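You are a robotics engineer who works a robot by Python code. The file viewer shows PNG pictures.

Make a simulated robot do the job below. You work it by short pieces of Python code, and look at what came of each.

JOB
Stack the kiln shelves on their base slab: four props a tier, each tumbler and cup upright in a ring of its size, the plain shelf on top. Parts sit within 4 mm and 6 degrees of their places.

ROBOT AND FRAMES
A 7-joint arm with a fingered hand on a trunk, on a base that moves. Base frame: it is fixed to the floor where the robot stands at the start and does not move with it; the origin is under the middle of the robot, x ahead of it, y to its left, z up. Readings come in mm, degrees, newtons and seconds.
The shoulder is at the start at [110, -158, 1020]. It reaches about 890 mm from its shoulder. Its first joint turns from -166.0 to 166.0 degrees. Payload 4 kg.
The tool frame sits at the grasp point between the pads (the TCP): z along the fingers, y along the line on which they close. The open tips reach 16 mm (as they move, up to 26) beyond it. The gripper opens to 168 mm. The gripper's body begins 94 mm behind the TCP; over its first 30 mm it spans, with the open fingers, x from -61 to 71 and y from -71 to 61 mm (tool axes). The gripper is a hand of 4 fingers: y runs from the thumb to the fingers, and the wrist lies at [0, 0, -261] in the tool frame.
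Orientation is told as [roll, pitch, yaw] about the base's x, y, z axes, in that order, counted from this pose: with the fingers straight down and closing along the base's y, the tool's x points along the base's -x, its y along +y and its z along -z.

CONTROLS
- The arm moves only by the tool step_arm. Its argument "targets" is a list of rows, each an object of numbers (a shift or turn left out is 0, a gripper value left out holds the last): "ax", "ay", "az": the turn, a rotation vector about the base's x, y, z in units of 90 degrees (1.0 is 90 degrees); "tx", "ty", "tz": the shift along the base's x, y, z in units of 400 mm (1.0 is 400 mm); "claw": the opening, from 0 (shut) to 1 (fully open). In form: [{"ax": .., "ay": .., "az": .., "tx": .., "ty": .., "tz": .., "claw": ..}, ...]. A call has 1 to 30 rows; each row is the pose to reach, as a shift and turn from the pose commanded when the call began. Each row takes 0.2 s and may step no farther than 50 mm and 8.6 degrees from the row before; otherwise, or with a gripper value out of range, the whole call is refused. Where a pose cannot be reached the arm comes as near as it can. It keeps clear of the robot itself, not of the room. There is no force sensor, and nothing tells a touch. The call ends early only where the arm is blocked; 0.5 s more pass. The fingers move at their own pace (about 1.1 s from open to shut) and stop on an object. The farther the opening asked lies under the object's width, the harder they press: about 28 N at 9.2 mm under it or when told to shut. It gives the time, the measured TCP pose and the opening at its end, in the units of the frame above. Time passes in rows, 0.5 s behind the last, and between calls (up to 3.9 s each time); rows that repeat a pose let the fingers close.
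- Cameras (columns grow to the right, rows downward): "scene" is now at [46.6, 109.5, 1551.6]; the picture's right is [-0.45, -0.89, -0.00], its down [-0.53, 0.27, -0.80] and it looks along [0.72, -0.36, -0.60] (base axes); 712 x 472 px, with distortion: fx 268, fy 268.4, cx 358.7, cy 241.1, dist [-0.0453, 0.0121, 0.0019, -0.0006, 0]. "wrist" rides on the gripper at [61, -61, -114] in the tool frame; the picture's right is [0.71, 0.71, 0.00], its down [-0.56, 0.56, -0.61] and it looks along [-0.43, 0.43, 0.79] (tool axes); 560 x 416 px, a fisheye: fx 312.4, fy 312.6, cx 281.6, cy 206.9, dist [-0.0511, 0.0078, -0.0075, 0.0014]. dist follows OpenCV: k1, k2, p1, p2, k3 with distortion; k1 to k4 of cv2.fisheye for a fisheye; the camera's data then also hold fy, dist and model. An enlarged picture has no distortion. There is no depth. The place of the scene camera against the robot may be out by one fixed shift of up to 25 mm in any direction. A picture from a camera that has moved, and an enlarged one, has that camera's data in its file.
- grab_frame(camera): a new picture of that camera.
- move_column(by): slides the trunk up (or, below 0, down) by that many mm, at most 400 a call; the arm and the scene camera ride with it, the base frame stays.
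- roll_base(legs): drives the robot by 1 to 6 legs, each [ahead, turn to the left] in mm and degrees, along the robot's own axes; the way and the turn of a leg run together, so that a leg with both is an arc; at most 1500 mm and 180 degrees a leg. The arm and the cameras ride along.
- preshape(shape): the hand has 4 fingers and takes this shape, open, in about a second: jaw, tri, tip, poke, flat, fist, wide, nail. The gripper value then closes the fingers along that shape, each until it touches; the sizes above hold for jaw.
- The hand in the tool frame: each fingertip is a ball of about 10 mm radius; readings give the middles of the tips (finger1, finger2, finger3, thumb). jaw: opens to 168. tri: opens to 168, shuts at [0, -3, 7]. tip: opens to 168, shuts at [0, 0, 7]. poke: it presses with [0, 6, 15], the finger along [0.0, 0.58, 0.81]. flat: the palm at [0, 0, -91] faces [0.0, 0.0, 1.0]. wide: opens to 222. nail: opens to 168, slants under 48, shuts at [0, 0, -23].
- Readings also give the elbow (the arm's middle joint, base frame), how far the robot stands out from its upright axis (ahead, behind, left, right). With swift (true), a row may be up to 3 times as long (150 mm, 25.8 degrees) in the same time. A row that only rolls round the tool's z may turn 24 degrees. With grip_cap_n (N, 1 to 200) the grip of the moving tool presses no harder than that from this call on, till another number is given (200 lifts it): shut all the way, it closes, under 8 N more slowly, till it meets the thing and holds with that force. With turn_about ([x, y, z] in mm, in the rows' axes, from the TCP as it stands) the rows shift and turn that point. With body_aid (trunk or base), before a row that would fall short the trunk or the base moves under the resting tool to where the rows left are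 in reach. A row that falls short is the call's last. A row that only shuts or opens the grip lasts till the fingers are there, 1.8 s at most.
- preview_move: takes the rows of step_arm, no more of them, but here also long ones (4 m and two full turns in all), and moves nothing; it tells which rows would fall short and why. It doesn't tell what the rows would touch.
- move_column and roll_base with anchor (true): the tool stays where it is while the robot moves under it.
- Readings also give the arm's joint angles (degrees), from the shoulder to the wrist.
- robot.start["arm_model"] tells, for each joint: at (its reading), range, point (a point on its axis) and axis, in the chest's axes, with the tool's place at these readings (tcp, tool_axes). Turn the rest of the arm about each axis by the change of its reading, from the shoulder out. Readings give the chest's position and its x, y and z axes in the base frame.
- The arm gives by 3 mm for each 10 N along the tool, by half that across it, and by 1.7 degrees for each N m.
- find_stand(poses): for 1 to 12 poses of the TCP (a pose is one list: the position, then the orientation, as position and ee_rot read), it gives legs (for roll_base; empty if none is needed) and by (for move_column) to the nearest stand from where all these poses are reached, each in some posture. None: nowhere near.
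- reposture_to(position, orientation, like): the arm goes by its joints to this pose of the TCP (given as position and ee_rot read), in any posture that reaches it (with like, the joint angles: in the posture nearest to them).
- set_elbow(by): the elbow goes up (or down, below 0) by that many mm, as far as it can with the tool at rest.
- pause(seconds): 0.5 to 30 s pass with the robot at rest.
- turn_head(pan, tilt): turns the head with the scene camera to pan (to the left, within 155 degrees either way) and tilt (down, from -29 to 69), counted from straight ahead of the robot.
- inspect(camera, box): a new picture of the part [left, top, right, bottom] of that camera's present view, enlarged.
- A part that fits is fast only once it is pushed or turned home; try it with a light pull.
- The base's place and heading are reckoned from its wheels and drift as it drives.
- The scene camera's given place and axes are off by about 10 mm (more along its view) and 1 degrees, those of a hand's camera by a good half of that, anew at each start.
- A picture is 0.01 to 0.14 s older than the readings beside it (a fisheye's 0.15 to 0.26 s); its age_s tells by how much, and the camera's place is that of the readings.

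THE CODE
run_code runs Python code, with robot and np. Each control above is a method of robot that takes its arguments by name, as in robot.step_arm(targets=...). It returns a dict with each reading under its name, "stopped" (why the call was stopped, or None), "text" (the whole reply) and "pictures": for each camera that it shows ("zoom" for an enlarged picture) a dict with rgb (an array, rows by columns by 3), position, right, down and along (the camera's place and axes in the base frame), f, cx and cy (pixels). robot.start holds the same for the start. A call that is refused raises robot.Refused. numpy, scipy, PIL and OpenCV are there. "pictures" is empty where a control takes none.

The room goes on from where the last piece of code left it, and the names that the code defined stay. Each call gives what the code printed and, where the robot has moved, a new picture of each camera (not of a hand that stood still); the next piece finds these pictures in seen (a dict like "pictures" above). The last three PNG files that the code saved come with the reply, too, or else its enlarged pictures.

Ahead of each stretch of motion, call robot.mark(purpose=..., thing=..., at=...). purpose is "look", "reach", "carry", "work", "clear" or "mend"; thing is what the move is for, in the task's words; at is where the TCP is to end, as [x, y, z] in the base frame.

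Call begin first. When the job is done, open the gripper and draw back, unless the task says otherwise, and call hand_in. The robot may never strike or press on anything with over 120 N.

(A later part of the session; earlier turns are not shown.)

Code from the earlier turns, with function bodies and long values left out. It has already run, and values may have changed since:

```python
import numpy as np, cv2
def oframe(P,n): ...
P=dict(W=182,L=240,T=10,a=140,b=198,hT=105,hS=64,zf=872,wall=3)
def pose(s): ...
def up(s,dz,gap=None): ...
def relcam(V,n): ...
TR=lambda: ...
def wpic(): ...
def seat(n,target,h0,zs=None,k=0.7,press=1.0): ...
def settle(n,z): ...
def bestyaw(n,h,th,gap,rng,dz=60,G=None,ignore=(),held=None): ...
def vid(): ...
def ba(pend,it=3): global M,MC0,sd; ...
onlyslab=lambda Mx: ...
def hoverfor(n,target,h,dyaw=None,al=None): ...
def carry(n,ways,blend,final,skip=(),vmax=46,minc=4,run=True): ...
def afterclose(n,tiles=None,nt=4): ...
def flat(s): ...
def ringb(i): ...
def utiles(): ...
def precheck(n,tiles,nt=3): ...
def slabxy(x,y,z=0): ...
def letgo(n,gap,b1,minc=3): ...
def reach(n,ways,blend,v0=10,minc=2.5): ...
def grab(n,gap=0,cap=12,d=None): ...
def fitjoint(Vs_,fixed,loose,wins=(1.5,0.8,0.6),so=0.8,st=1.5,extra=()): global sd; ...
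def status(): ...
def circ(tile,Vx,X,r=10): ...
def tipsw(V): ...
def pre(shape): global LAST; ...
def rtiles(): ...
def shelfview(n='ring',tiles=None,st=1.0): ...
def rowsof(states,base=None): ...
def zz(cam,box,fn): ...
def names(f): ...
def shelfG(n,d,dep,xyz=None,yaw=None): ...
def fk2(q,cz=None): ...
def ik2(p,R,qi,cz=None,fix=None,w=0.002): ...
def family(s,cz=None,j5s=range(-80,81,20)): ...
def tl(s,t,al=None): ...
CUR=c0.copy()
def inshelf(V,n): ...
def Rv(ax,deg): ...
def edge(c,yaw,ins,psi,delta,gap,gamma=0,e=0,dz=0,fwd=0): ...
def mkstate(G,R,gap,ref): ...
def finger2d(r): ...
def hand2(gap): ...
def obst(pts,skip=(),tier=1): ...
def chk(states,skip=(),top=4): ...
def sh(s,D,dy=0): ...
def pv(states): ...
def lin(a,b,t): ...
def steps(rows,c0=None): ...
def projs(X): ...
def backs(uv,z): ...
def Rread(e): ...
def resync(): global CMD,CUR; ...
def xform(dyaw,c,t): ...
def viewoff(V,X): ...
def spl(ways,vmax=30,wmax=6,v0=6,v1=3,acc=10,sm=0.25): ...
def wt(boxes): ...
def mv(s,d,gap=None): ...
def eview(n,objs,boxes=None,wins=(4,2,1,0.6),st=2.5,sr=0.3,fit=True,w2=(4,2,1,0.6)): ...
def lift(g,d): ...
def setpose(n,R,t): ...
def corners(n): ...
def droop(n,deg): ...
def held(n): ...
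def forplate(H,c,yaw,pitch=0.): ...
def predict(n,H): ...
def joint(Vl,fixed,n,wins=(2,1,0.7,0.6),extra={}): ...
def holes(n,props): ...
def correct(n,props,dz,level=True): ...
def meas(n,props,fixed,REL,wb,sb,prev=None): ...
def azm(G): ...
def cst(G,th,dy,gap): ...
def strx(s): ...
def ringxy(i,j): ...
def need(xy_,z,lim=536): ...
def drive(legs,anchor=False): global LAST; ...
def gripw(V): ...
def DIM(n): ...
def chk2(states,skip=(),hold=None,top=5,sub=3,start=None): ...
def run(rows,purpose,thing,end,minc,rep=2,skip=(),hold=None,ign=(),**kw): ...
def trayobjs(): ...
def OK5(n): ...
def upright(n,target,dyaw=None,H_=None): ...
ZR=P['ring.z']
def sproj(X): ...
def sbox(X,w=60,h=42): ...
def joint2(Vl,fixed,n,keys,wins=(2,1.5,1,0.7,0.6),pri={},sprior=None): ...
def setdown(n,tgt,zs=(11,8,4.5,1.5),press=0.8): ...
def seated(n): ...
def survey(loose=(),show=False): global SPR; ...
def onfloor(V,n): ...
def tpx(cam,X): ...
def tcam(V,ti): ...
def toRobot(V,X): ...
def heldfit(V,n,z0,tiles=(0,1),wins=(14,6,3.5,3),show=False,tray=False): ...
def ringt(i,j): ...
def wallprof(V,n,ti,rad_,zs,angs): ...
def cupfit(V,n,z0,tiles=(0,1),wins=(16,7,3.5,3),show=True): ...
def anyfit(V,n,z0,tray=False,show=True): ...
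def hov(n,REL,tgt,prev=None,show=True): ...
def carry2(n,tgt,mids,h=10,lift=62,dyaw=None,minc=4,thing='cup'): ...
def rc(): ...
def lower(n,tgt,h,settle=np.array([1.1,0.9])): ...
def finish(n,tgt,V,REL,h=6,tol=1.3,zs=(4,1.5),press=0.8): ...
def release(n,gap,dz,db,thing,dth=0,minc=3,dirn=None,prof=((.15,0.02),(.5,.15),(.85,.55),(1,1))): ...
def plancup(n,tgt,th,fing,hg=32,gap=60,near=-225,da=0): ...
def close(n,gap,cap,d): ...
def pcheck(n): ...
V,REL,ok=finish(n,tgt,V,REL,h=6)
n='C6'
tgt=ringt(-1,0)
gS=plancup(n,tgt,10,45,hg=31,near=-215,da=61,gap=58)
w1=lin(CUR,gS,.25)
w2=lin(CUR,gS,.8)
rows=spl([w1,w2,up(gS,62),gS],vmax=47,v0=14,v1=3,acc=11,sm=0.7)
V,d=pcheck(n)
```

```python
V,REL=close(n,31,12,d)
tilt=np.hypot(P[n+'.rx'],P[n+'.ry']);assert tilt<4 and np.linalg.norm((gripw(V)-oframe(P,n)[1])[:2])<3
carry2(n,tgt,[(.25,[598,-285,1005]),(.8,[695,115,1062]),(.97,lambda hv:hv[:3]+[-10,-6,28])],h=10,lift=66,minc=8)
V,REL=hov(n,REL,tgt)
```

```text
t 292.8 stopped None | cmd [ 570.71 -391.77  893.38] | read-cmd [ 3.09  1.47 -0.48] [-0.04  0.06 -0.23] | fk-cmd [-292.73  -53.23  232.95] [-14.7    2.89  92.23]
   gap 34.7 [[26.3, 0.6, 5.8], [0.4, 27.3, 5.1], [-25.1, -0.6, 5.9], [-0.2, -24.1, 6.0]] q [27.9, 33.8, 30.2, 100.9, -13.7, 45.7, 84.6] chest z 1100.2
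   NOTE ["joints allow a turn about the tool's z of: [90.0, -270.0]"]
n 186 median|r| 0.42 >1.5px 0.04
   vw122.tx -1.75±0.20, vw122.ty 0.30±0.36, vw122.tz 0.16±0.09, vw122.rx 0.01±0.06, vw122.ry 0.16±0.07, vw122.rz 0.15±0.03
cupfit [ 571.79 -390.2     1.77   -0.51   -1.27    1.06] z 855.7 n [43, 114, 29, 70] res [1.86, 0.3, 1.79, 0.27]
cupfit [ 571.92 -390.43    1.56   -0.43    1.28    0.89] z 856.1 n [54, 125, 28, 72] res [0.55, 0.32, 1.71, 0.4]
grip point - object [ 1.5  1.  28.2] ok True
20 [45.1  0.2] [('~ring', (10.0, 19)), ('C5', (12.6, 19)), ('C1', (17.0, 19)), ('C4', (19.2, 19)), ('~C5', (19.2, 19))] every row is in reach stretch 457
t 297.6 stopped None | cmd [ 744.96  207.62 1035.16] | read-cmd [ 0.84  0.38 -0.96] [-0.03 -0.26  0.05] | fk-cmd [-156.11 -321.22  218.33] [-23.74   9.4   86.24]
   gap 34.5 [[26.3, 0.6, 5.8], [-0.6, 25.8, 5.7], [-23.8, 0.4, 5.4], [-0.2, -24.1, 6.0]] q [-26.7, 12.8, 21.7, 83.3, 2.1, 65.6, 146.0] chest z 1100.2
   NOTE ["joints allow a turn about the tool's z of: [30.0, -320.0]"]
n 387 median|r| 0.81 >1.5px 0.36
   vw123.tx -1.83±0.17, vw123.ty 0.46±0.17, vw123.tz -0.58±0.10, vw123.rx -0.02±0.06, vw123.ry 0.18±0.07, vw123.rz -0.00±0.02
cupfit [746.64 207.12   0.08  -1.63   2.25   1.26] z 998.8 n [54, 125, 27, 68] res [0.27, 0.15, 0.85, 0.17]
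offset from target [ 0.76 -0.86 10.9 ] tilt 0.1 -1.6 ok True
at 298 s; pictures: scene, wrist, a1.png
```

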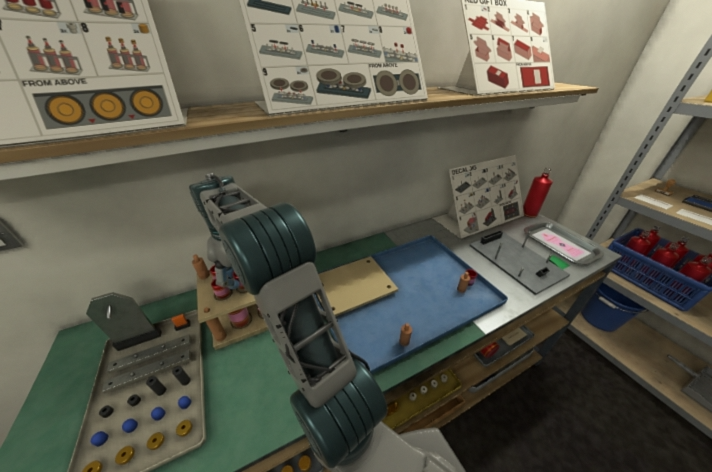

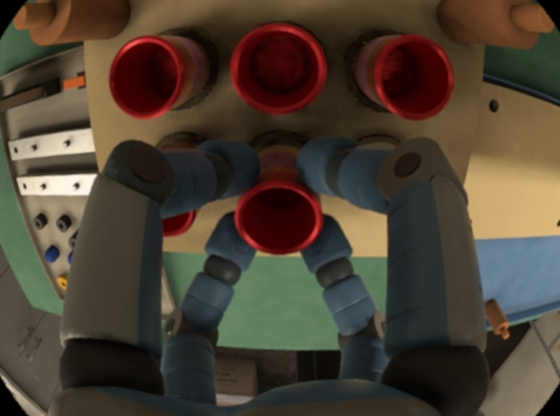

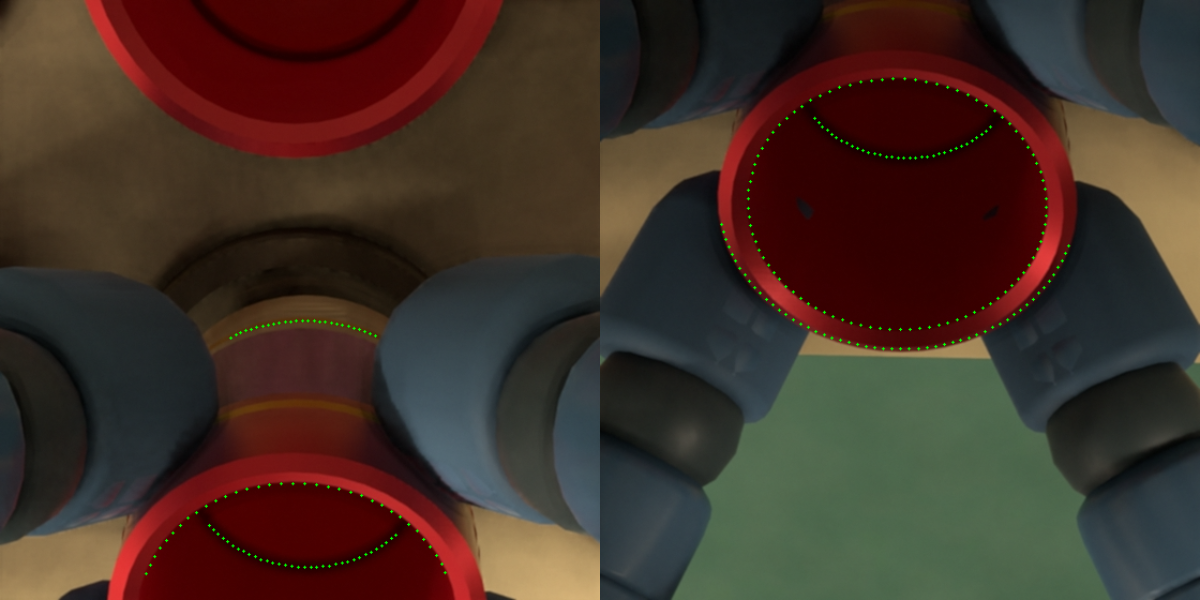

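```python
V,REL,ok=finish(n,tgt,V,REL,h=6,press=1.2);print(ok,CUR.round(1))
```

```text
change [-0.08  0.58  0.    1.73 -1.6  -0.02]
t 298.4 stopped None | cmd [ 745.08  208.22 1030.29] | read-cmd [ 1.22  0.48 -0.89] [-0.19 -0.05  0.12] | fk-cmd [-155.75 -327.82  223.48] [-21.5    9.97  86.4 ]
   gap 34.6 [[26.3, 0.6, 5.8], [-0.6, 25.8, 5.7], [-25.3, 0.5, 5.5], [-0.2, -24.1, 6.0]] q [-26.4, 12.4, 23.8, 81.0, 1.8, 67.6, 146.4] chest z 1100.2
   NOTE ["joints allow a turn about the tool's z of: [30.0, -320.0]"]
n 374 median|r| 0.87 >1.5px 0.34
   vw124.tx -1.01±0.15, vw124.ty -0.69±0.17, vw124.tz 1.44±0.08, vw124.rx 0.02±0.06, vw124.ry 0.19±0.06, vw124.rz -0.03±0.02
cupfit [746.22 207.75  -0.45   0.4    2.2    1.22] z 995.2 n [54, 125, 27, 68] res [0.28, 0.14, 0.81, 0.16]
offset from target [ 0.34 -0.22  7.34] tilt -0.4 0.4 ok True
change [-0.49 -0.03  0.    2.46  0.5  -0.02]
t 299.2 stopped None | cmd [ 744.54  208.13 1021.74] | read-cmd [ 1.66 -0.03  2.26] [-0.27  0.16  0.15] | fk-cmd [-152.26 -328.06  226.84] [-22.19   9.21  86.72]
   gap 34.8 [[26.3, 0.6, 5.8], [-0.6, 25.8, 5.7], [-24.2, 0.0, 6.2], [-0.2, -24.1, 6.0]] q [-26.3, 12.8, 23.7, 82.4, 0.5, 65.9, 147.1] chest z 1100.7
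   NOTE ["joints allow a turn about the tool's z of: [20.0, -320.0]"]
n 340 median|r| 0.73 >1.5px 0.34
   vw125.tx -0.13±0.15, vw125.ty -1.04±0.16, vw125.tz -0.09±0.10, vw125.rx 0.02±0.06, vw125.ry 0.24±0.06, vw125.rz -0.04±0.02
cupfit [745.5  207.62  -0.06   0.19   2.43   1.44] z 988.3 n [54, 125, 27, 68] res [0.25, 0.11, 0.86, 0.16]
offset from target [-0.38 -0.35  0.41] tilt -0.1 0.2 ok True
True [ 745.5  208.4 1014.8   15.1    8.1 -221.7   31.     7. ]
at 299 s; pictures: scene, wrist, a1.png
```

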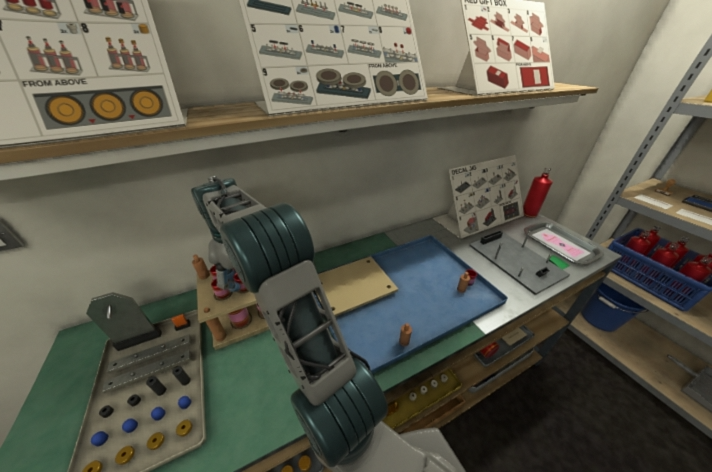

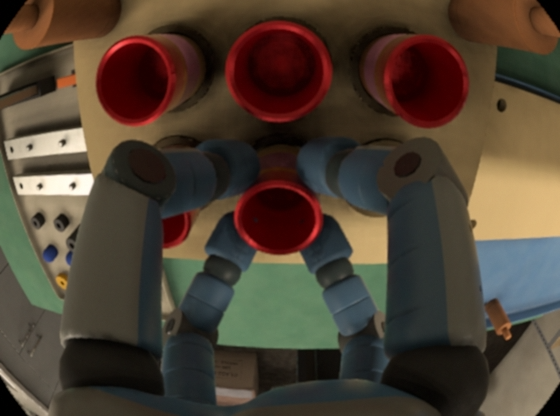

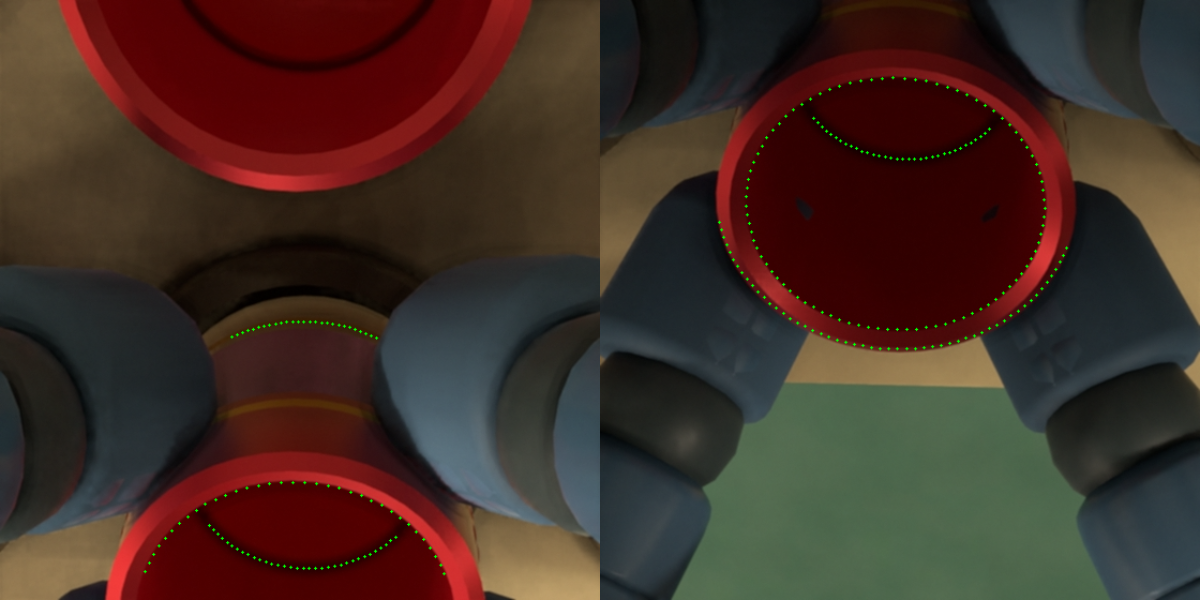

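```python
r=release(n,53,52,16,'cup',dirn=CUR[3],minc=4)
print(CUR.round(1))
n='C3';tgt=ringt(-1,-1)
for da in (-15,0,10,20,30,40,50,60,70,80):
    print(da,end=' ');gS=plancup(n,tgt,10,45,hg=31,near=-215,da=da,gap=56)
```

```text
[('C6', (6.4, 2)), ('C4', (8.0, 0)), ('C2', (8.6, 0)), ('C5', (9.7, 0)), ('ring', (12.9, 0))] [19.3  0. ] every row is in reach
t 301.3 stopped None | cmd [ 729.09  203.97 1073.74] | read-cmd [ 1.51  0.13 -0.04] [-0.27  0.16  0.15] | fk-cmd [-178.92 -326.7   209.52] [-25.11  13.07  84.63]
   gap 55.0 [[35.8, -0.5, 6.6], [0.2, 36.1, 6.1], [-35.7, 0.0, 5.8], [-0.8, -36.2, 5.8]] q [-26.1, 12.5, 18.8, 79.6, 0.9, 73.6, 146.8] chest z 1100.6
   NOTE ["joints allow a turn about the tool's z of: [20.0, -320.0]"]
[ 730.   204.2 1066.8   15.1    8.1 -221.7   53.     7. ]
-15 dyaw -236 pick [('S3', (7.0, 0)), ('C3', (8.7, 0)), ('floor', (15.8, 0)), ('plain', (190.7, 0))] 467 | place [('C1', (8.2, 0)), ('C6', (11.2, 0)), ('T2', (15.0, 0)), ('ring', (15.8, 0))] 443
0 dyaw -236 pick [('S3', (4.9, 0)), ('C3', (8.7, 0)), ('floor', (15.8, 0)), ('plain', (188.7, 0))] 466 | place [('C1', (8.2, 0)), ('C6', (11.2, 0)), ('T2', (15.0, 0)), ('ring', (15.8, 0))] 443
10 dyaw -236 pick [('S3', (-3.7, 0)), ('C3', (8.7, 0)), ('floor', (15.8, 0)), ('plain', (190.7, 0))] 466 | place [('C1', (8.2, 0)), ('C6', (11.2, 0)), ('T2', (15.0, 0)), ('ring', (15.8, 0))] 443
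20 dyaw -236 pick [('S3', (-12.5, 0)), ('C3', (8.7, 0)), ('floor', (15.8, 0)), ('plain', (195.3, 0))] 469 | place [('C1', (8.2, 0)), ('C6', (11.2, 0)), ('T2', (15.0, 0)), ('ring', (15.8, 0))] 443
30 dyaw -236 pick [('S3', (-21.4, 0)), ('C3', (8.7, 0)), ('floor', (15.8, 0)), ('plain', (202.1, 0))] 472 | place [('C1', (8.2, 0)), ('C6', (11.2, 0)), ('T2', (15.0, 0)), ('ring', (15.8, 0))] 443
40 dyaw -236 pick [('S3', (-20.5, 0)), ('C3', (8.7, 0)), ('floor', (15.8, 0)), ('plain', (210.7, 0))] 477 | place [('C1', (8.2, 0)), ('C6', (11.2, 0)), ('T2', (15.0, 0)), ('ring', (15.8, 0))] 443
50 dyaw -236 pick [('S3', (-11.6, 0)), ('C3', (8.7, 0)), ('floor', (15.8, 0)), ('plain', (218.4, 0))] 483 | place [('C1', (8.2, 0)), ('C6', (11.2, 0)), ('T2', (15.0, 0)), ('ring', (15.8, 0))] 443
60 dyaw -236 pick [('S3', (-3.5, 0)), ('C3', (8.7, 0)), ('floor', (15.8, 0)), ('plain', (212.4, 0))] 490 | place [('C1', (8.2, 0)), ('C6', (11.2, 0)), ('T2', (15.0, 0)), ('ring', (15.8, 0))] 443
70 dyaw -236 pick [('S3', (3.5, 0)), ('C3', (8.7, 0)), ('floor', (15.8, 0)), ('plain', (208.0, 0))] 497 | place [('C1', (8.2, 0)), ('C6', (11.2, 0)), ('T2', (15.0, 0)), ('ring', (15.8, 0))] 443
80 dyaw -236 pick [('C3', (8.7, 0)), ('S3', (10.1, 0)), ('floor', (15.8, 0)), ('plain', (205.5, 0))] 505 | place [('C1', (8.2, 0)), ('C6', (11.2, 0)), ('T2', (15.0, 0)), ('ring', (15.8, 0))] 443
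at 301 s; pictures: scene, wrist
```

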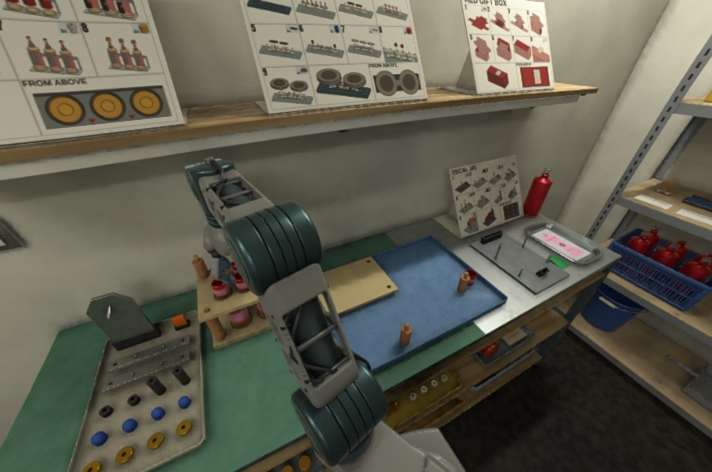

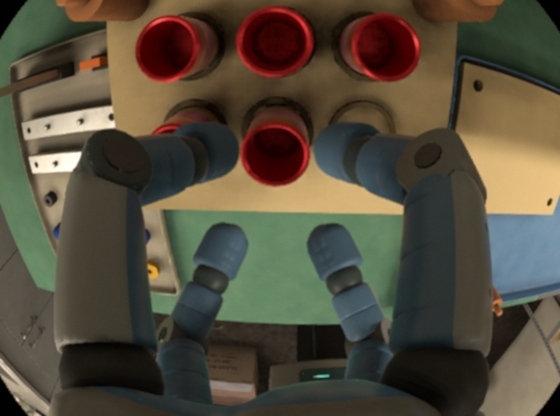

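```python
c3=np.array([[P['C3.x'],P['C3.y'],P['zf']+20]])
pz=zz('scene',sbox(c3,110,74),'z1.png')
```

```text
at 301 s; pictures: z1.png
```

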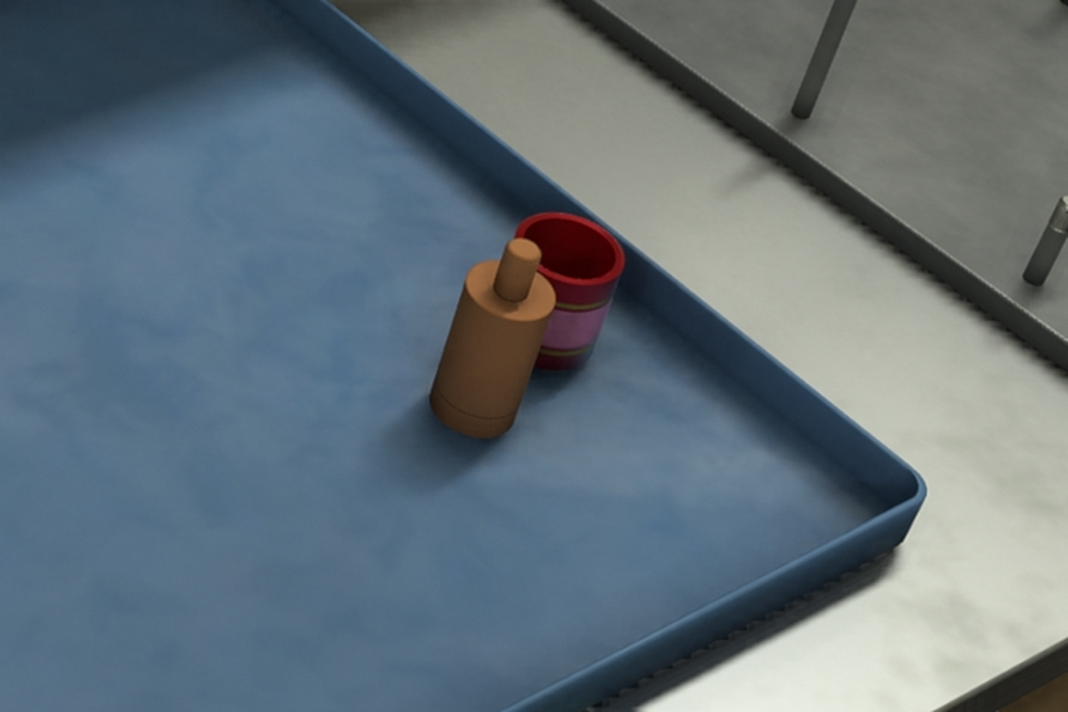

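```python
def bp(p,u,v,z):
    d=np.array(p['along'])+(u-p['cx'])/p['f']*np.array(p['right'])+(v-p['cy'])/p['f']*np.array(p['down']);o=np.array(p['position'])
    return o+d*(z-o[2])/d[2]
c=bp(pz,571/1.5,247/1.5,901.2);print(c,c3)
for u,v in((335,5),(590,212),(905,462)): print(bp(pz,u/1.5,v/1.5,875.5)-c+c3[0])
for da in (-8,82,86):
    gS=plancup(n,tgt,10,45,hg=31,near=-215,da=da,gap=56);p,R=pose(gS);Hh=hand2(56);W=Hh[:,:3]@R.T+p
    lo=W[:,2]-Hh[:,3]<880;print(da,(W[lo,1]-Hh[lo,3]).min().round(1),(W[:,2]-Hh[:,3]).min().round(1))
```

```text
[ 607.59 -532.69  901.2 ] [[ 589.36 -505.31  875.48]]
[ 767.11 -545.86  849.78]
[ 620.13 -551.77  849.78]
[ 475.39 -559.81  849.78]
dyaw -236 pick [('C3', (8.7, 0)), ('S3', (10.9, 0)), ('floor', (15.8, 0)), ('plain', (189.1, 0))] 466 | place [('C1', (8.2, 0)), ('C6', (11.2, 0)), ('T2', (15.0, 0)), ('ring', (15.8, 0))] 443
-8 -500.3 871.3
dyaw -236 pick [('C3', (8.7, 0)), ('S3', (10.0, 0)), ('floor', (15.8, 0)), ('plain', (205.2, 0))] 506 | place [('C1', (8.2, 0)), ('C6', (11.2, 0)), ('T2', (15.0, 0)), ('ring', (15.8, 0))] 443
82 -556.0 871.3
dyaw -236 pick [('S3', (6.7, 0)), ('C3', (8.7, 0)), ('floor', (15.8, 0)), ('plain', (204.9, 0))] 509 | place [('C1', (8.2, 0)), ('C6', (11.2, 0)), ('T2', (15.0, 0)), ('ring', (15.8, 0))] 443
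86 -557.1 871.3
at 301 s; pictures: none, as the robot has not moved
```

```python
def rimclear(s):
    p,R=pose(s);Hh=hand2(s[6]);W=Hh[:,:3]@R.T+p;yy=-553.5+(W[:,0]-589)*.045
    return round(float((np.hypot(np.maximum(np.abs(W[:,1]-yy)-4,0),np.maximum(W[:,2]-875.5,0))-Hh[:,3]).min()),1)
for th,hg,da in ((10,31,-8),(10,33,-8),(12,33,-8),(12,33,-6),(8,34,-8)):
    gS=plancup(n,tgt,th,45,hg=hg,near=-215,da=da,gap=56);print('   rim',rimclear(gS))
```

```text
dyaw -236 pick [('C3', (8.7, 0)), ('S3', (10.9, 0)), ('floor', (15.8, 0)), ('plain', (189.1, 0))] 466 | place [('C1', (8.2, 0)), ('C6', (11.2, 0)), ('T2', (15.0, 0)), ('ring', (15.8, 0))] 443
   rim 8.2
dyaw -236 pick [('C3', (8.7, 0)), ('S3', (10.9, 0)), ('floor', (17.8, 0)), ('plain', (189.6, 0))] 467 | place [('C1', (8.9, 0)), ('C6', (11.2, 0)), ('C4', (16.1, 0)), ('T2', (16.5, 0))] 444
   rim 9.9
dyaw -236 pick [('C3', (8.5, 0)), ('S3', (10.9, 0)), ('floor', (16.8, 0)), ('plain', (188.1, 0))] 457 | place [('C1', (10.1, 0)), ('C6', (11.0, 0)), ('T2', (15.8, 0)), ('C4', (16.2, 0))] 435
   rim 10.6
dyaw -236 pick [('C3', (8.5, 0)), ('S3', (9.5, 0)), ('floor', (16.8, 0)), ('plain', (187.9, 0))] 457 | place [('C1', (10.1, 0)), ('C6', (11.0, 0)), ('T2', (15.8, 0)), ('C4', (16.2, 0))] 435
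   rim 10.3
dyaw -236 pick [('C3', (8.8, 0)), ('S3', (10.9, 0)), ('floor', (19.9, 0)), ('plain', (191.3, 0))] 476 | place [('C1', (8.2, 0)), ('C6', (11.5, 0)), ('C4', (15.9, 0)), ('T2', (18.0, 0))] 454
   rim 10.1
at 301 s; pictures: none, as the robot has not moved
```

```python
gS=plancup(n,tgt,12,45,hg=33,near=-215,da=-8,gap=56);print(gS.round(1))
w1=lin(CUR,gS,.15);w1[:3]=[680,100,1068]
w2=lin(CUR,gS,.88);w2[:3]=[600,-420,1015]
rows=spl([w1,w2,up(gS,75),gS],vmax=47,v0=14,v1=3,acc=10,sm=0.7)
run(rows,'reach','cup',gS,7,rep=2)
V,d=pcheck(n)
```

```text
dyaw -236 pick [('C3', (8.5, 0)), ('S3', (10.9, 0)), ('floor', (16.8, 0)), ('plain', (188.1, 0))] 457 | place [('C1', (10.1, 0)), ('C6', (11.0, 0)), ('T2', (15.8, 0)), ('C4', (16.2, 0))] 435
[ 589.4 -505.3  888.5  -57.7   12.  -293.5   56.     7. ]
21 [46.1  4.6] [('C3', (8.5, 19)), ('S3', (10.9, 18)), ('floor', (16.8, 20)), ('C6', (27.9, 0)), ('C5', (33.8, 0))] every row is in reach stretch 454
t 306.0 stopped None | cmd [ 588.58 -504.08  895.33] | read-cmd [ 3.42  0.68 -3.13] [ 0.17  0.11 -0.02] | fk-cmd [-331.85  -38.96  265.01] [-6.65 20.32 87.62]
   gap 56.3 [[37.5, -0.1, 6.5], [0.4, 37.5, 5.7], [-37.8, 0.1, 7.0], [-0.2, -37.2, 5.8]] q [25.2, 35.2, 43.3, 78.2, 0.1, 46.7, 145.8] chest z 1100.8
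   NOTE ["joints allow a turn about the tool's z of: [30.0, -330.0]"]
n 170 median|r| 0.14 >1.5px 0.04
   vw126.tx -0.98±0.31, vw126.ty 0.01±0.30, vw126.tz 0.53±0.32, vw126.rx -0.03±0.08, vw126.ry 0.07±0.09, vw126.rz 0.06±0.07
n 94 median|r| 0.84 >1.5px 0.39
   C3.x 589.29±0.06, C3.y -505.41±0.07
object-map [-0.06 -0.1 ] object-fingers [-1.   -0.14] grip height 29.8
at 306 s; pictures: scene, wrist, a1.png
```

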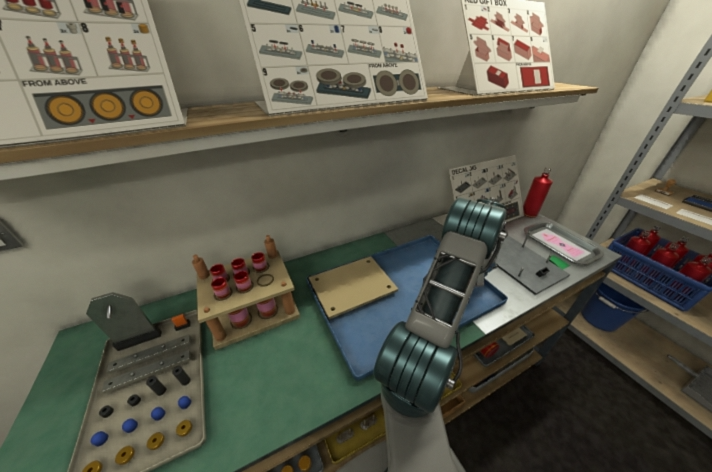

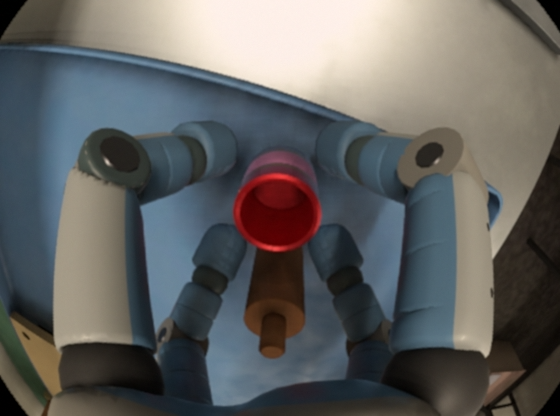

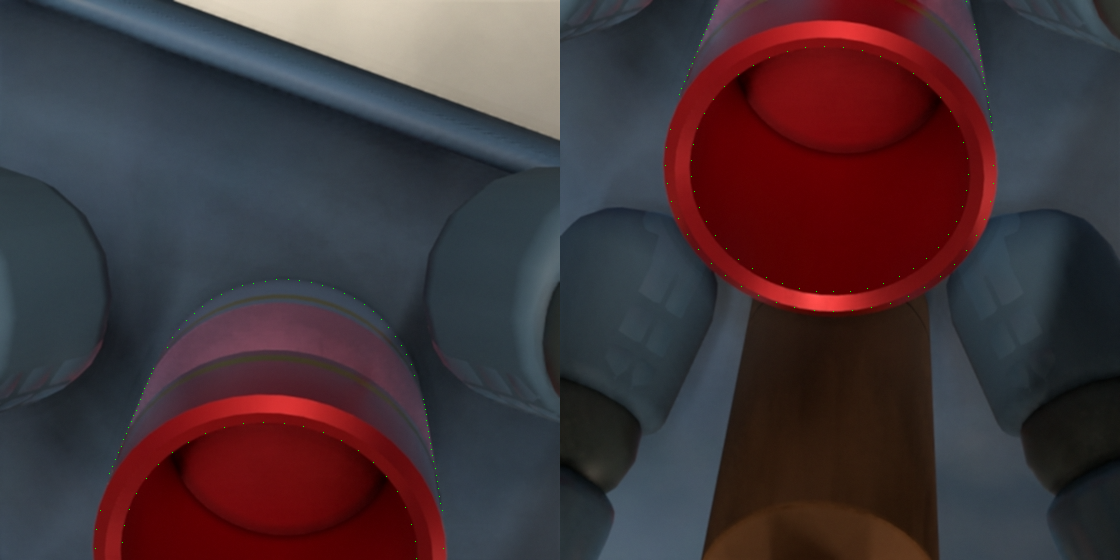

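```python
V,REL=close(n,31,12,d)
tilt=np.hypot(P[n+'.rx'],P[n+'.ry']);assert tilt<4 and np.linalg.norm((gripw(V)-oframe(P,n)[1])[:2])<3
carry2(n,tgt,[(.15,[615,-410,1025]),(.85,[705,60,1062]),(.98,lambda hv:hv[:3]+[-8,-8,28])],h=10,lift=100,minc=8)
V,REL=hov(n,REL,tgt)
```

```text
t 307.0 stopped None | cmd [ 588.58 -504.08  895.33] | read-cmd [ 3.32  0.68 -3.23] [ 0.08  0.15 -0.12] | fk-cmd [-331.9   -38.97  265.06] [-6.66 20.32 87.61]
   gap 37.2 [[25.3, 0.1, 6.0], [0.4, 26.0, 6.4], [-26.2, -0.4, 6.3], [0.4, -26.2, 6.0]] q [25.2, 35.2, 43.3, 78.2, 0.1, 46.7, 145.8] chest z 1100.8
   NOTE ["joints allow a turn about the tool's z of: [30.0, -330.0]"]
n 159 median|r| 0.1 >1.5px 0.04
   vw127.tx -0.49±0.33, vw127.ty -0.42±0.33, vw127.tz 0.48±0.37, vw127.rx -0.03±0.09, vw127.ry 0.06±0.10, vw127.rz 0.08±0.07
cupfit [ 589.8  -504.33   -0.15   -0.21    2.01    1.86] z 855.7 n [46, 127, 27, 65] res [0.33, 0.32, 2.85, 0.34]
grip point - object [ 0.9 -1.4 29.4] ok True
22 [44.3  4.7] [('S3', (8.1, 0)), ('~ring', (10.0, 21)), ('C6', (13.0, 21)), ('~S3', (16.0, 0)), ('C4', (17.8, 21))] every row is in reach stretch 466
t 311.9 stopped None | cmd [ 748.65  149.09 1037.5 ] | read-cmd [ 2.15  0.71 -1.4 ] [-0.19  0.26 -0.29] | fk-cmd [-180.11 -290.83  207.26] [-27.19   9.89  85.91]
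   gap 37.2 [[25.4, -0.6, 6.5], [0.4, 26.0, 6.4], [-25.1, 0.5, 6.6], [0.5, -24.9, 5.1]] q [-21.9, 14.9, 17.0, 89.9, -1.3, 61.6, 142.9] chest z 1100.8
   NOTE ["joints allow a turn about the tool's z of: [30.0, -320.0]"]
n 438 median|r| 0.81 >1.5px 0.35
   vw128.tx -2.04±0.18, vw128.ty -1.39±0.16, vw128.tz -0.06±0.16, vw128.rx 0.09±0.06, vw128.ry 0.24±0.07, vw128.rz -0.11±0.04
cupfit [750.61 150.99   0.57  -1.48   2.83   2.13] z 998.9 n [52, 128, 28, 74] res [0.31, 0.13, 1.94, 0.13]
offset from target [ 1.47  0.92 11.08] tilt 0.6 -1.5 ok True
at 312 s; pictures: scene, wrist, a1.png
```

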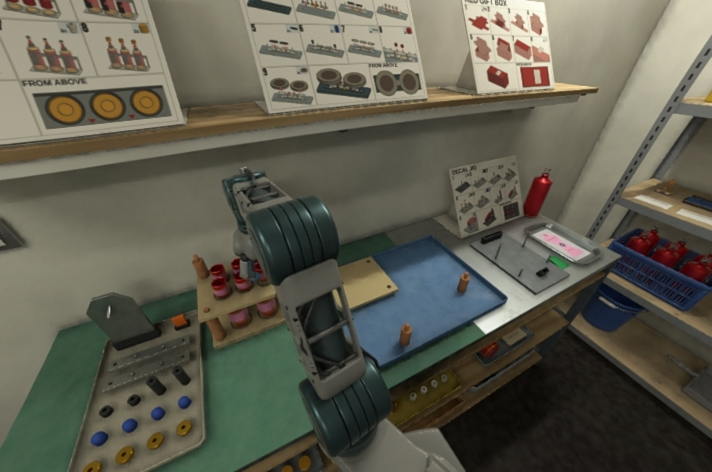

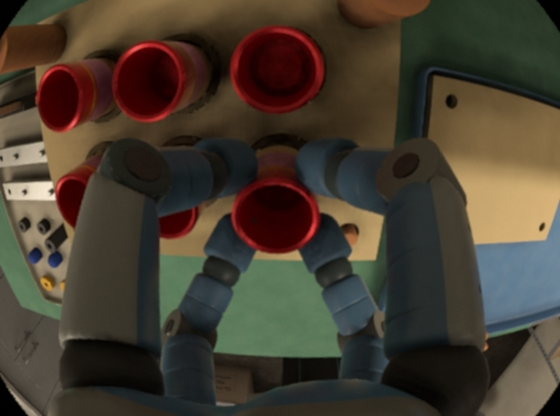

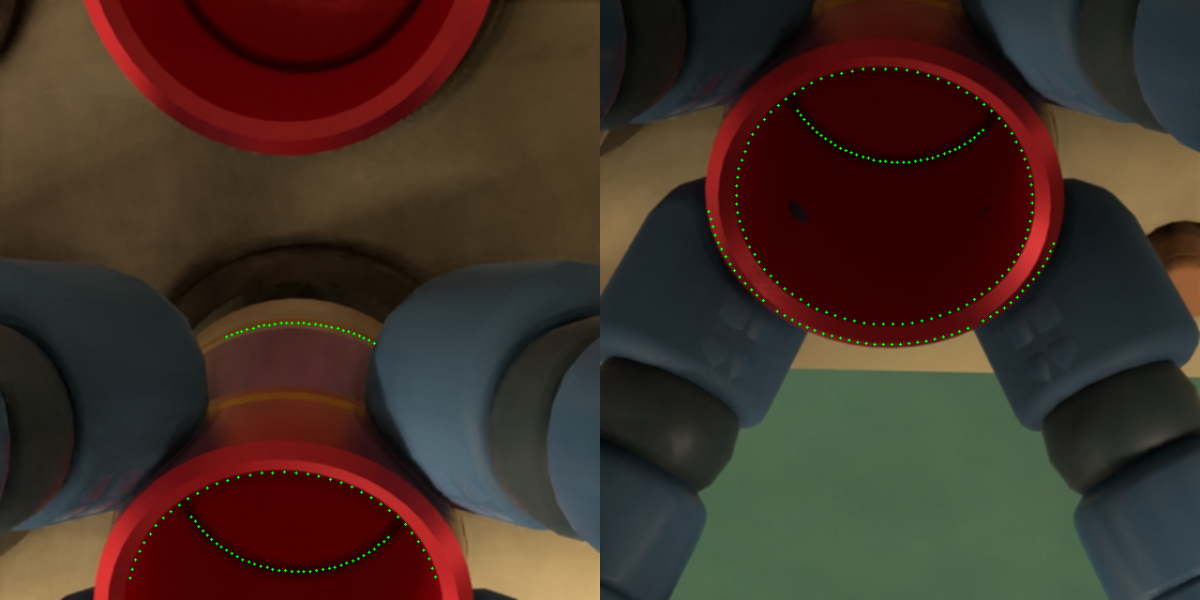

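```python
cupfit(V,n,P[n+'.z']+0.7,show=False);REL=relcam(V,n)
V,REL,ok=finish(n,tgt,V,REL,h=6,press=0.6);print(ok,CUR.round(1))
```

```text
cupfit [750.98 150.97   0.57  -1.47   2.12   1.33] z 999.6 n [54, 128, 28, 74] res [0.28, 0.12, 0.59, 0.17]
change [-0.43 -0.71  0.03 -1.14 -1.56  0.02]
t 312.6 stopped None | cmd [ 748.4   148.45 1031.79] | read-cmd [ 2.1   3.05 -0.09] [-0.02 -0.17  0.2 ] | fk-cmd [-179.34 -293.12  210.51] [-24.57   9.99  86.76]
   gap 37.2 [[25.4, -0.6, 6.5], [0.4, 26.0, 6.4], [-25.1, 0.5, 6.6], [0.5, -24.9, 5.1]] q [-21.7, 14.6, 18.2, 89.2, -1.0, 62.4, 142.2] chest z 1100.8
   NOTE ["joints allow a turn about the tool's z of: [30.0, -320.0]"]
n 433 median|r| 0.92 >1.5px 0.36
   vw129.tx -0.90±0.18, vw129.ty -1.58±0.22, vw129.tz 1.47±0.18, vw129.rx 0.15±0.09, vw129.ry -0.03±0.06, vw129.rz -0.56±0.04
cupfit [750.52 149.7    0.22  -0.71   2.18   1.34] z 996.3 n [54, 128, 28, 74] res [0.27, 0.14, 0.69, 0.18]
offset from target [ 1.39 -0.37  8.47] tilt 0.2 -0.7 ok True
change [-0.82  0.42  0.01 -0.36 -0.74  0.01]
t 313.7 stopped None | cmd [ 747.67  148.9  1022.75] | read-cmd [1.63 1.   1.15] [ 0.03 -0.32  0.05] | fk-cmd [-175.32 -293.51  215.17] [-23.11   9.36  87.08]
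   gap 37.2 [[25.4, -0.6, 6.5], [-0.3, 24.9, 5.3], [-25.1, 0.5, 6.6], [0.5, -24.9, 5.1]] q [-21.8, 14.6, 19.0, 89.4, -0.7, 61.9, 142.0] chest z 1100.9
   NOTE ["joints allow a turn about the tool's z of: [30.0, -320.0]"]
n 415 median|r| 0.92 >1.5px 0.38
   vw130.tx -1.19±0.16, vw130.ty -0.18±0.20, vw130.tz -0.49±0.17, vw130.rx 0.08±0.09, vw130.ry -0.00±0.06, vw130.rz -0.10±0.03
cupfit [749.29 149.42   0.08   0.03   2.36   1.57] z 987.3 n [54, 127, 28, 74] res [0.28, 0.14, 0.89, 0.19]
offset from target [ 0.16 -0.64 -0.58] tilt 0.1 0.0 ok True
True [ 748.8  149.1 1015.8   12.     9.5 -221.8   31.     7. ]
at 314 s; pictures: scene, wrist, a1.png
```

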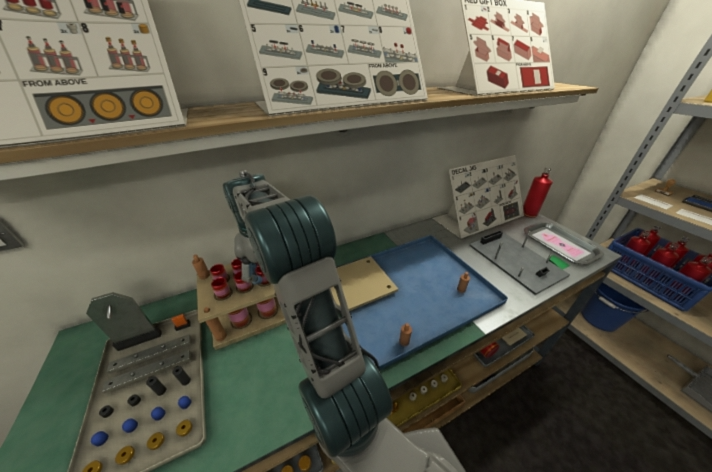

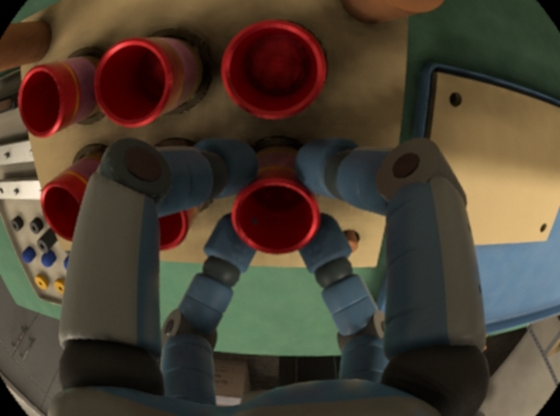

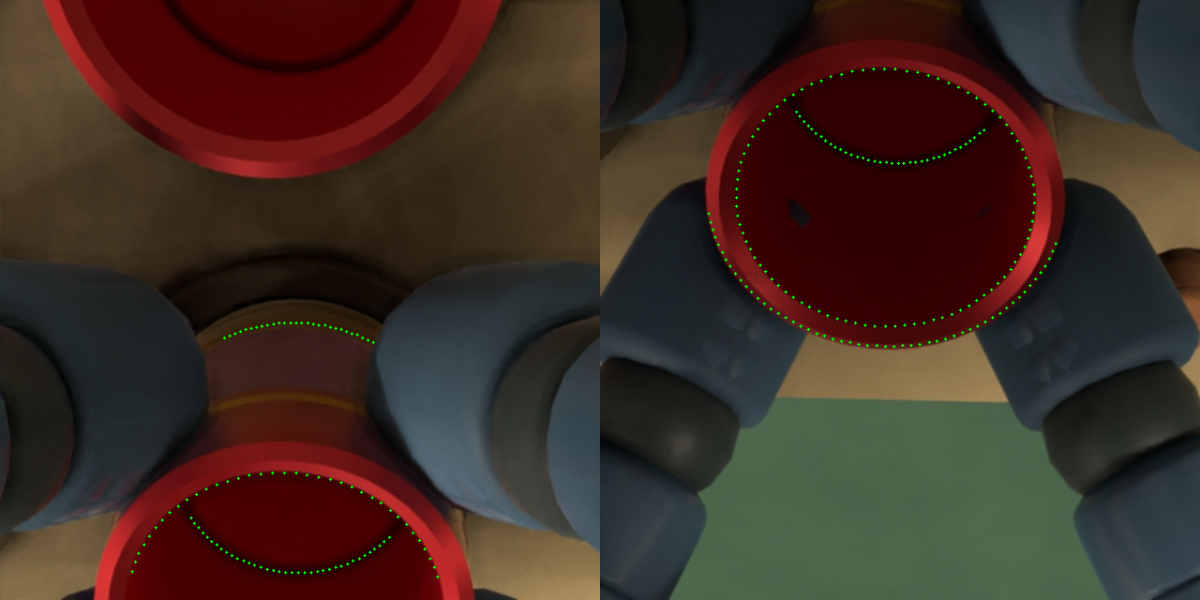

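```python
r=release(n,53,52,16,'cup',dirn=CUR[3],minc=4)
print(CUR.round(1))
for a in('T1','T2','C5','C3','S1','S3'): print(a,round(P[a+'.x'],1),round(P[a+'.y'],1))
def planprop(n,T,th,dy,da=0,hg=46,gap=54,rg=62):
    tgt=np.array([P[T+'.x'],P[T+'.y'],ZR])
    g=cst([P[n+'.x'],P[n+'.y'],P['zf']+hg],th,dy,gap);g[3]+=da;g[5]+=da;pl=cst(tgt+[0,0,hg],th,dy,rg)
    print(n,T,'th',th,'dyaw',dy,'pick',chk2([g],start=up(g,50),top=3),round(strx(up(g,55))),'| place',chk2([pl],start=up(pl,50),top=5,skip=(T,)),round(strx(up(pl,30))))
    return g,tgt
for dy in(-245,-225,-205,-185,-165):
    planprop('S3','T1',10,dy)
for dy in(-245,-225,-205,-185,-165):
    planprop('S1','T2',10,dy)
```

```text
[('C3', (6.0, 2)), ('C1', (9.3, 0)), ('C6', (10.6, 0)), ('ring', (13.4, 0)), ('T2', (13.4, 0))] [19.3  0. ] every row is in reach
t 315.9 stopped None | cmd [ 732.02  145.56 1074.75] | read-cmd [ 1.88  0.64 -2.05] [ 0.03 -0.32  0.05] | fk-cmd [-201.7  -291.14  197.42] [-25.96  14.1   84.98]
   gap 53.3 [[36.1, 0.2, 6.5], [-0.3, 35.6, 7.0], [-35.1, 0.2, 6.9], [-0.6, -36.0, 7.1]] q [-21.6, 14.4, 14.1, 86.4, -0.9, 69.9, 142.3] chest z 1100.8
   NOTE ["joints allow a turn about the tool's z of: [30.0, -320.0]"]
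[ 733.1  145.8 1067.8   12.     9.5 -221.8   53.     7. ]
T1 698.1 307.8
T2 709.7 104.2
C5 742.7 265.5
C3 749.3 149.4
S1 481.3 -172.2
S3 571.3 -457.9
S3 T1 th 10 dyaw -245 pick [('S3', (11.8, 0)), ('floor', (30.5, 0)), ('plain', (156.6, 0))] 423 | place [('C5', (-5.6, 0)), ('ring', (30.0, 0)), ('C2', (40.4, 0)), ('C6', (41.6, 0)), ('lamp', (62.0, 0))] 467
S3 T1 th 10 dyaw -225 pick [('S3', (12.0, 0)), ('floor', (31.8, 0)), ('plain', (159.5, 0))] 423 | place [('C5', (3.7, 0)), ('ring', (31.3, 0)), ('C2', (38.0, 0)), ('C6', (50.1, 0)), ('lamp', (62.0, 0))] 467
S3 T1 th 10 dyaw -205 pick [('S3', (11.8, 0)), ('floor', (30.5, 0)), ('plain', (171.2, 0))] 423 | place [('C5', (12.3, 0)), ('ring', (33.3, 0)), ('C6', (35.8, 0)), ('C2', (45.6, 0)), ('lamp', (62.0, 0))] 467
S3 T1 th 10 dyaw -185 pick [('S3', (11.7, 0)), ('floor', (29.9, 0)), ('plain', (170.1, 0))] 423 | place [('C5', (-1.4, 0)), ('C6', (30.0, 0)), ('ring', (32.3, 0)), ('C2', (59.6, 0)), ('lamp', (62.0, 0))] 467
S3 T1 th 10 dyaw -165 pick [('S3', (11.8, 0)), ('floor', (30.1, 0)), ('plain', (158.9, 0))] 423 | place [('C5', (-7.2, 0)), ('ring', (30.3, 0)), ('C6', (35.4, 0)), ('C2', (45.2, 0)), ('lamp', (62.0, 0))] 467
S1 T2 th 10 dyaw -245 pick [('S1', (11.8, 0)), ('floor', (30.5, 0)), ('plain', (110.0, 0))] 196 | place [('C3', (-2.1, 0)), ('ring', (31.7, 0)), ('C4', (40.1, 0)), ('C6', (48.0, 0)), ('lamp', (56.6, 0))] 416
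S1 T2 th 10 dyaw -225 pick [('S1', (12.0, 0)), ('floor', (31.8, 0)), ('plain', (110.2, 0))] 196 | place [('C3', (-4.2, 0)), ('ring', (32.3, 0)), ('C6', (35.9, 0)), ('C4', (48.9, 0)), ('lamp', (56.6, 0))] 416
S1 T2 th 10 dyaw -205 pick [('S1', (11.8, 0)), ('floor', (30.5, 0)), ('plain', (115.7, 0))] 196 | place [('C3', (1.7, 0)), ('C6', (32.4, 0)), ('ring', (33.1, 0)), ('lamp', (56.6, 0)), ('C4', (57.1, 0))] 416
S1 T2 th 10 dyaw -185 pick [('S1', (11.7, 0)), ('floor', (29.9, 0)), ('plain', (119.2, 0))] 196 | place [('C3', (13.7, 0)), ('ring', (33.3, 0)), ('C6', (39.4, 0)), ('C4', (44.3, 0)), ('lamp', (56.6, 0))] 416
S1 T2 th 10 dyaw -165 pick [('S1', (11.8, 0)), ('floor', (30.1, 0)), ('plain', (111.8, 0))] 196 | place [('C3', (1.6, 0)), ('ring', (32.3, 0)), ('C4', (39.1, 0)), ('C6', (53.9, 0)), ('lamp', (56.6, 0))] 416
at 316 s; pictures: scene, wrist
```

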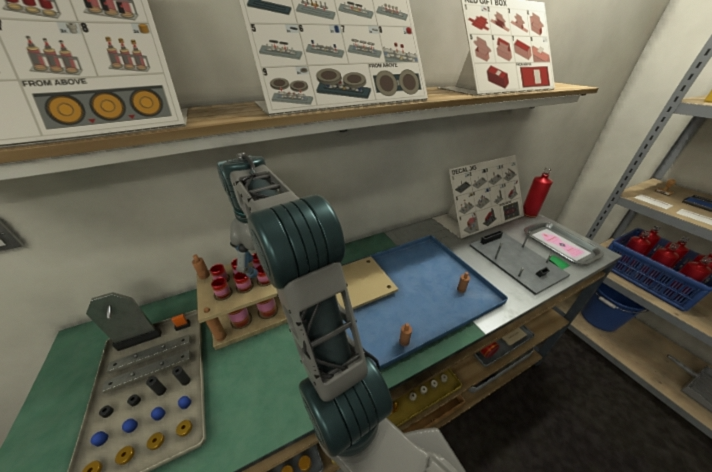

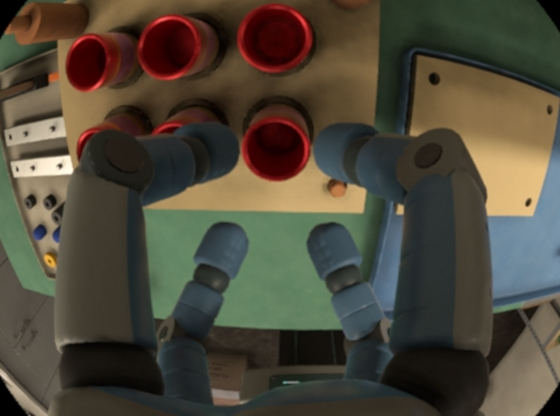

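```python
n='S3';gS,tgt=planprop(n,'T1',10,-207,da=45);print(gS.round(1))
w1=lin(CUR,gS,.2);w1[:3]=[680,60,1070]
w2=lin(CUR,gS,.85);w2[:3]=[588,-365,1020]
rows=spl([w1,w2,up(gS,62),gS],vmax=47,v0=14,v1=3,acc=11,sm=0.7)
run(rows,'reach','short prop',gS,7,rep=2)
V,d=pcheck(n)
```

```text
S3 T1 th 10 dyaw -207 pick [('S3', (11.9, 0)), ('floor', (30.6, 0)), ('plain', (167.3, 0))] 437 | place [('C5', (13.7, 0)), ('ring', (33.1, 0)), ('C6', (36.9, 0)), ('C2', (44.4, 0)), ('lamp', (62.0, 0))] 467
[ 571.3 -457.9  901.5   -3.1   10.  -210.1   54.     7. ]
19 [44.6  0.9] [('S3', (11.9, 18)), ('C3', (29.6, 0)), ('floor', (30.6, 18)), ('C6', (35.0, 0)), ('lamp', (37.3, 0))] every row is in reach stretch 436
t 320.6 stopped None | cmd [ 570.13 -457.79  908.38] | read-cmd [ 2.37  0.49 -1.18] [-0.01  0.13  0.09] | fk-cmd [-337.48  -29.94  245.7 ] [-12.2   12.25  91.63]
   gap 53.8 [[36.1, 0.2, 6.5], [0.1, 36.5, 7.6], [-35.8, 0.3, 6.5], [-0.6, -36.0, 7.1]] q [33.6, 29.9, 34.9, 89.4, -12.8, 49.5, 69.4] chest z 1100.8
   NOTE ["joints allow a turn about the tool's z of: [100.0, -250.0]"]
no other part in view
n 71 median|r| 0.27 >1.5px 0.23
   S3.x 573.38±0.15, S3.y -457.26±0.06
object-map [2.04 0.6 ] object-fingers [-1.6  -0.75] grip height 43.0
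at 321 s; pictures: scene, wrist, a1.png
```

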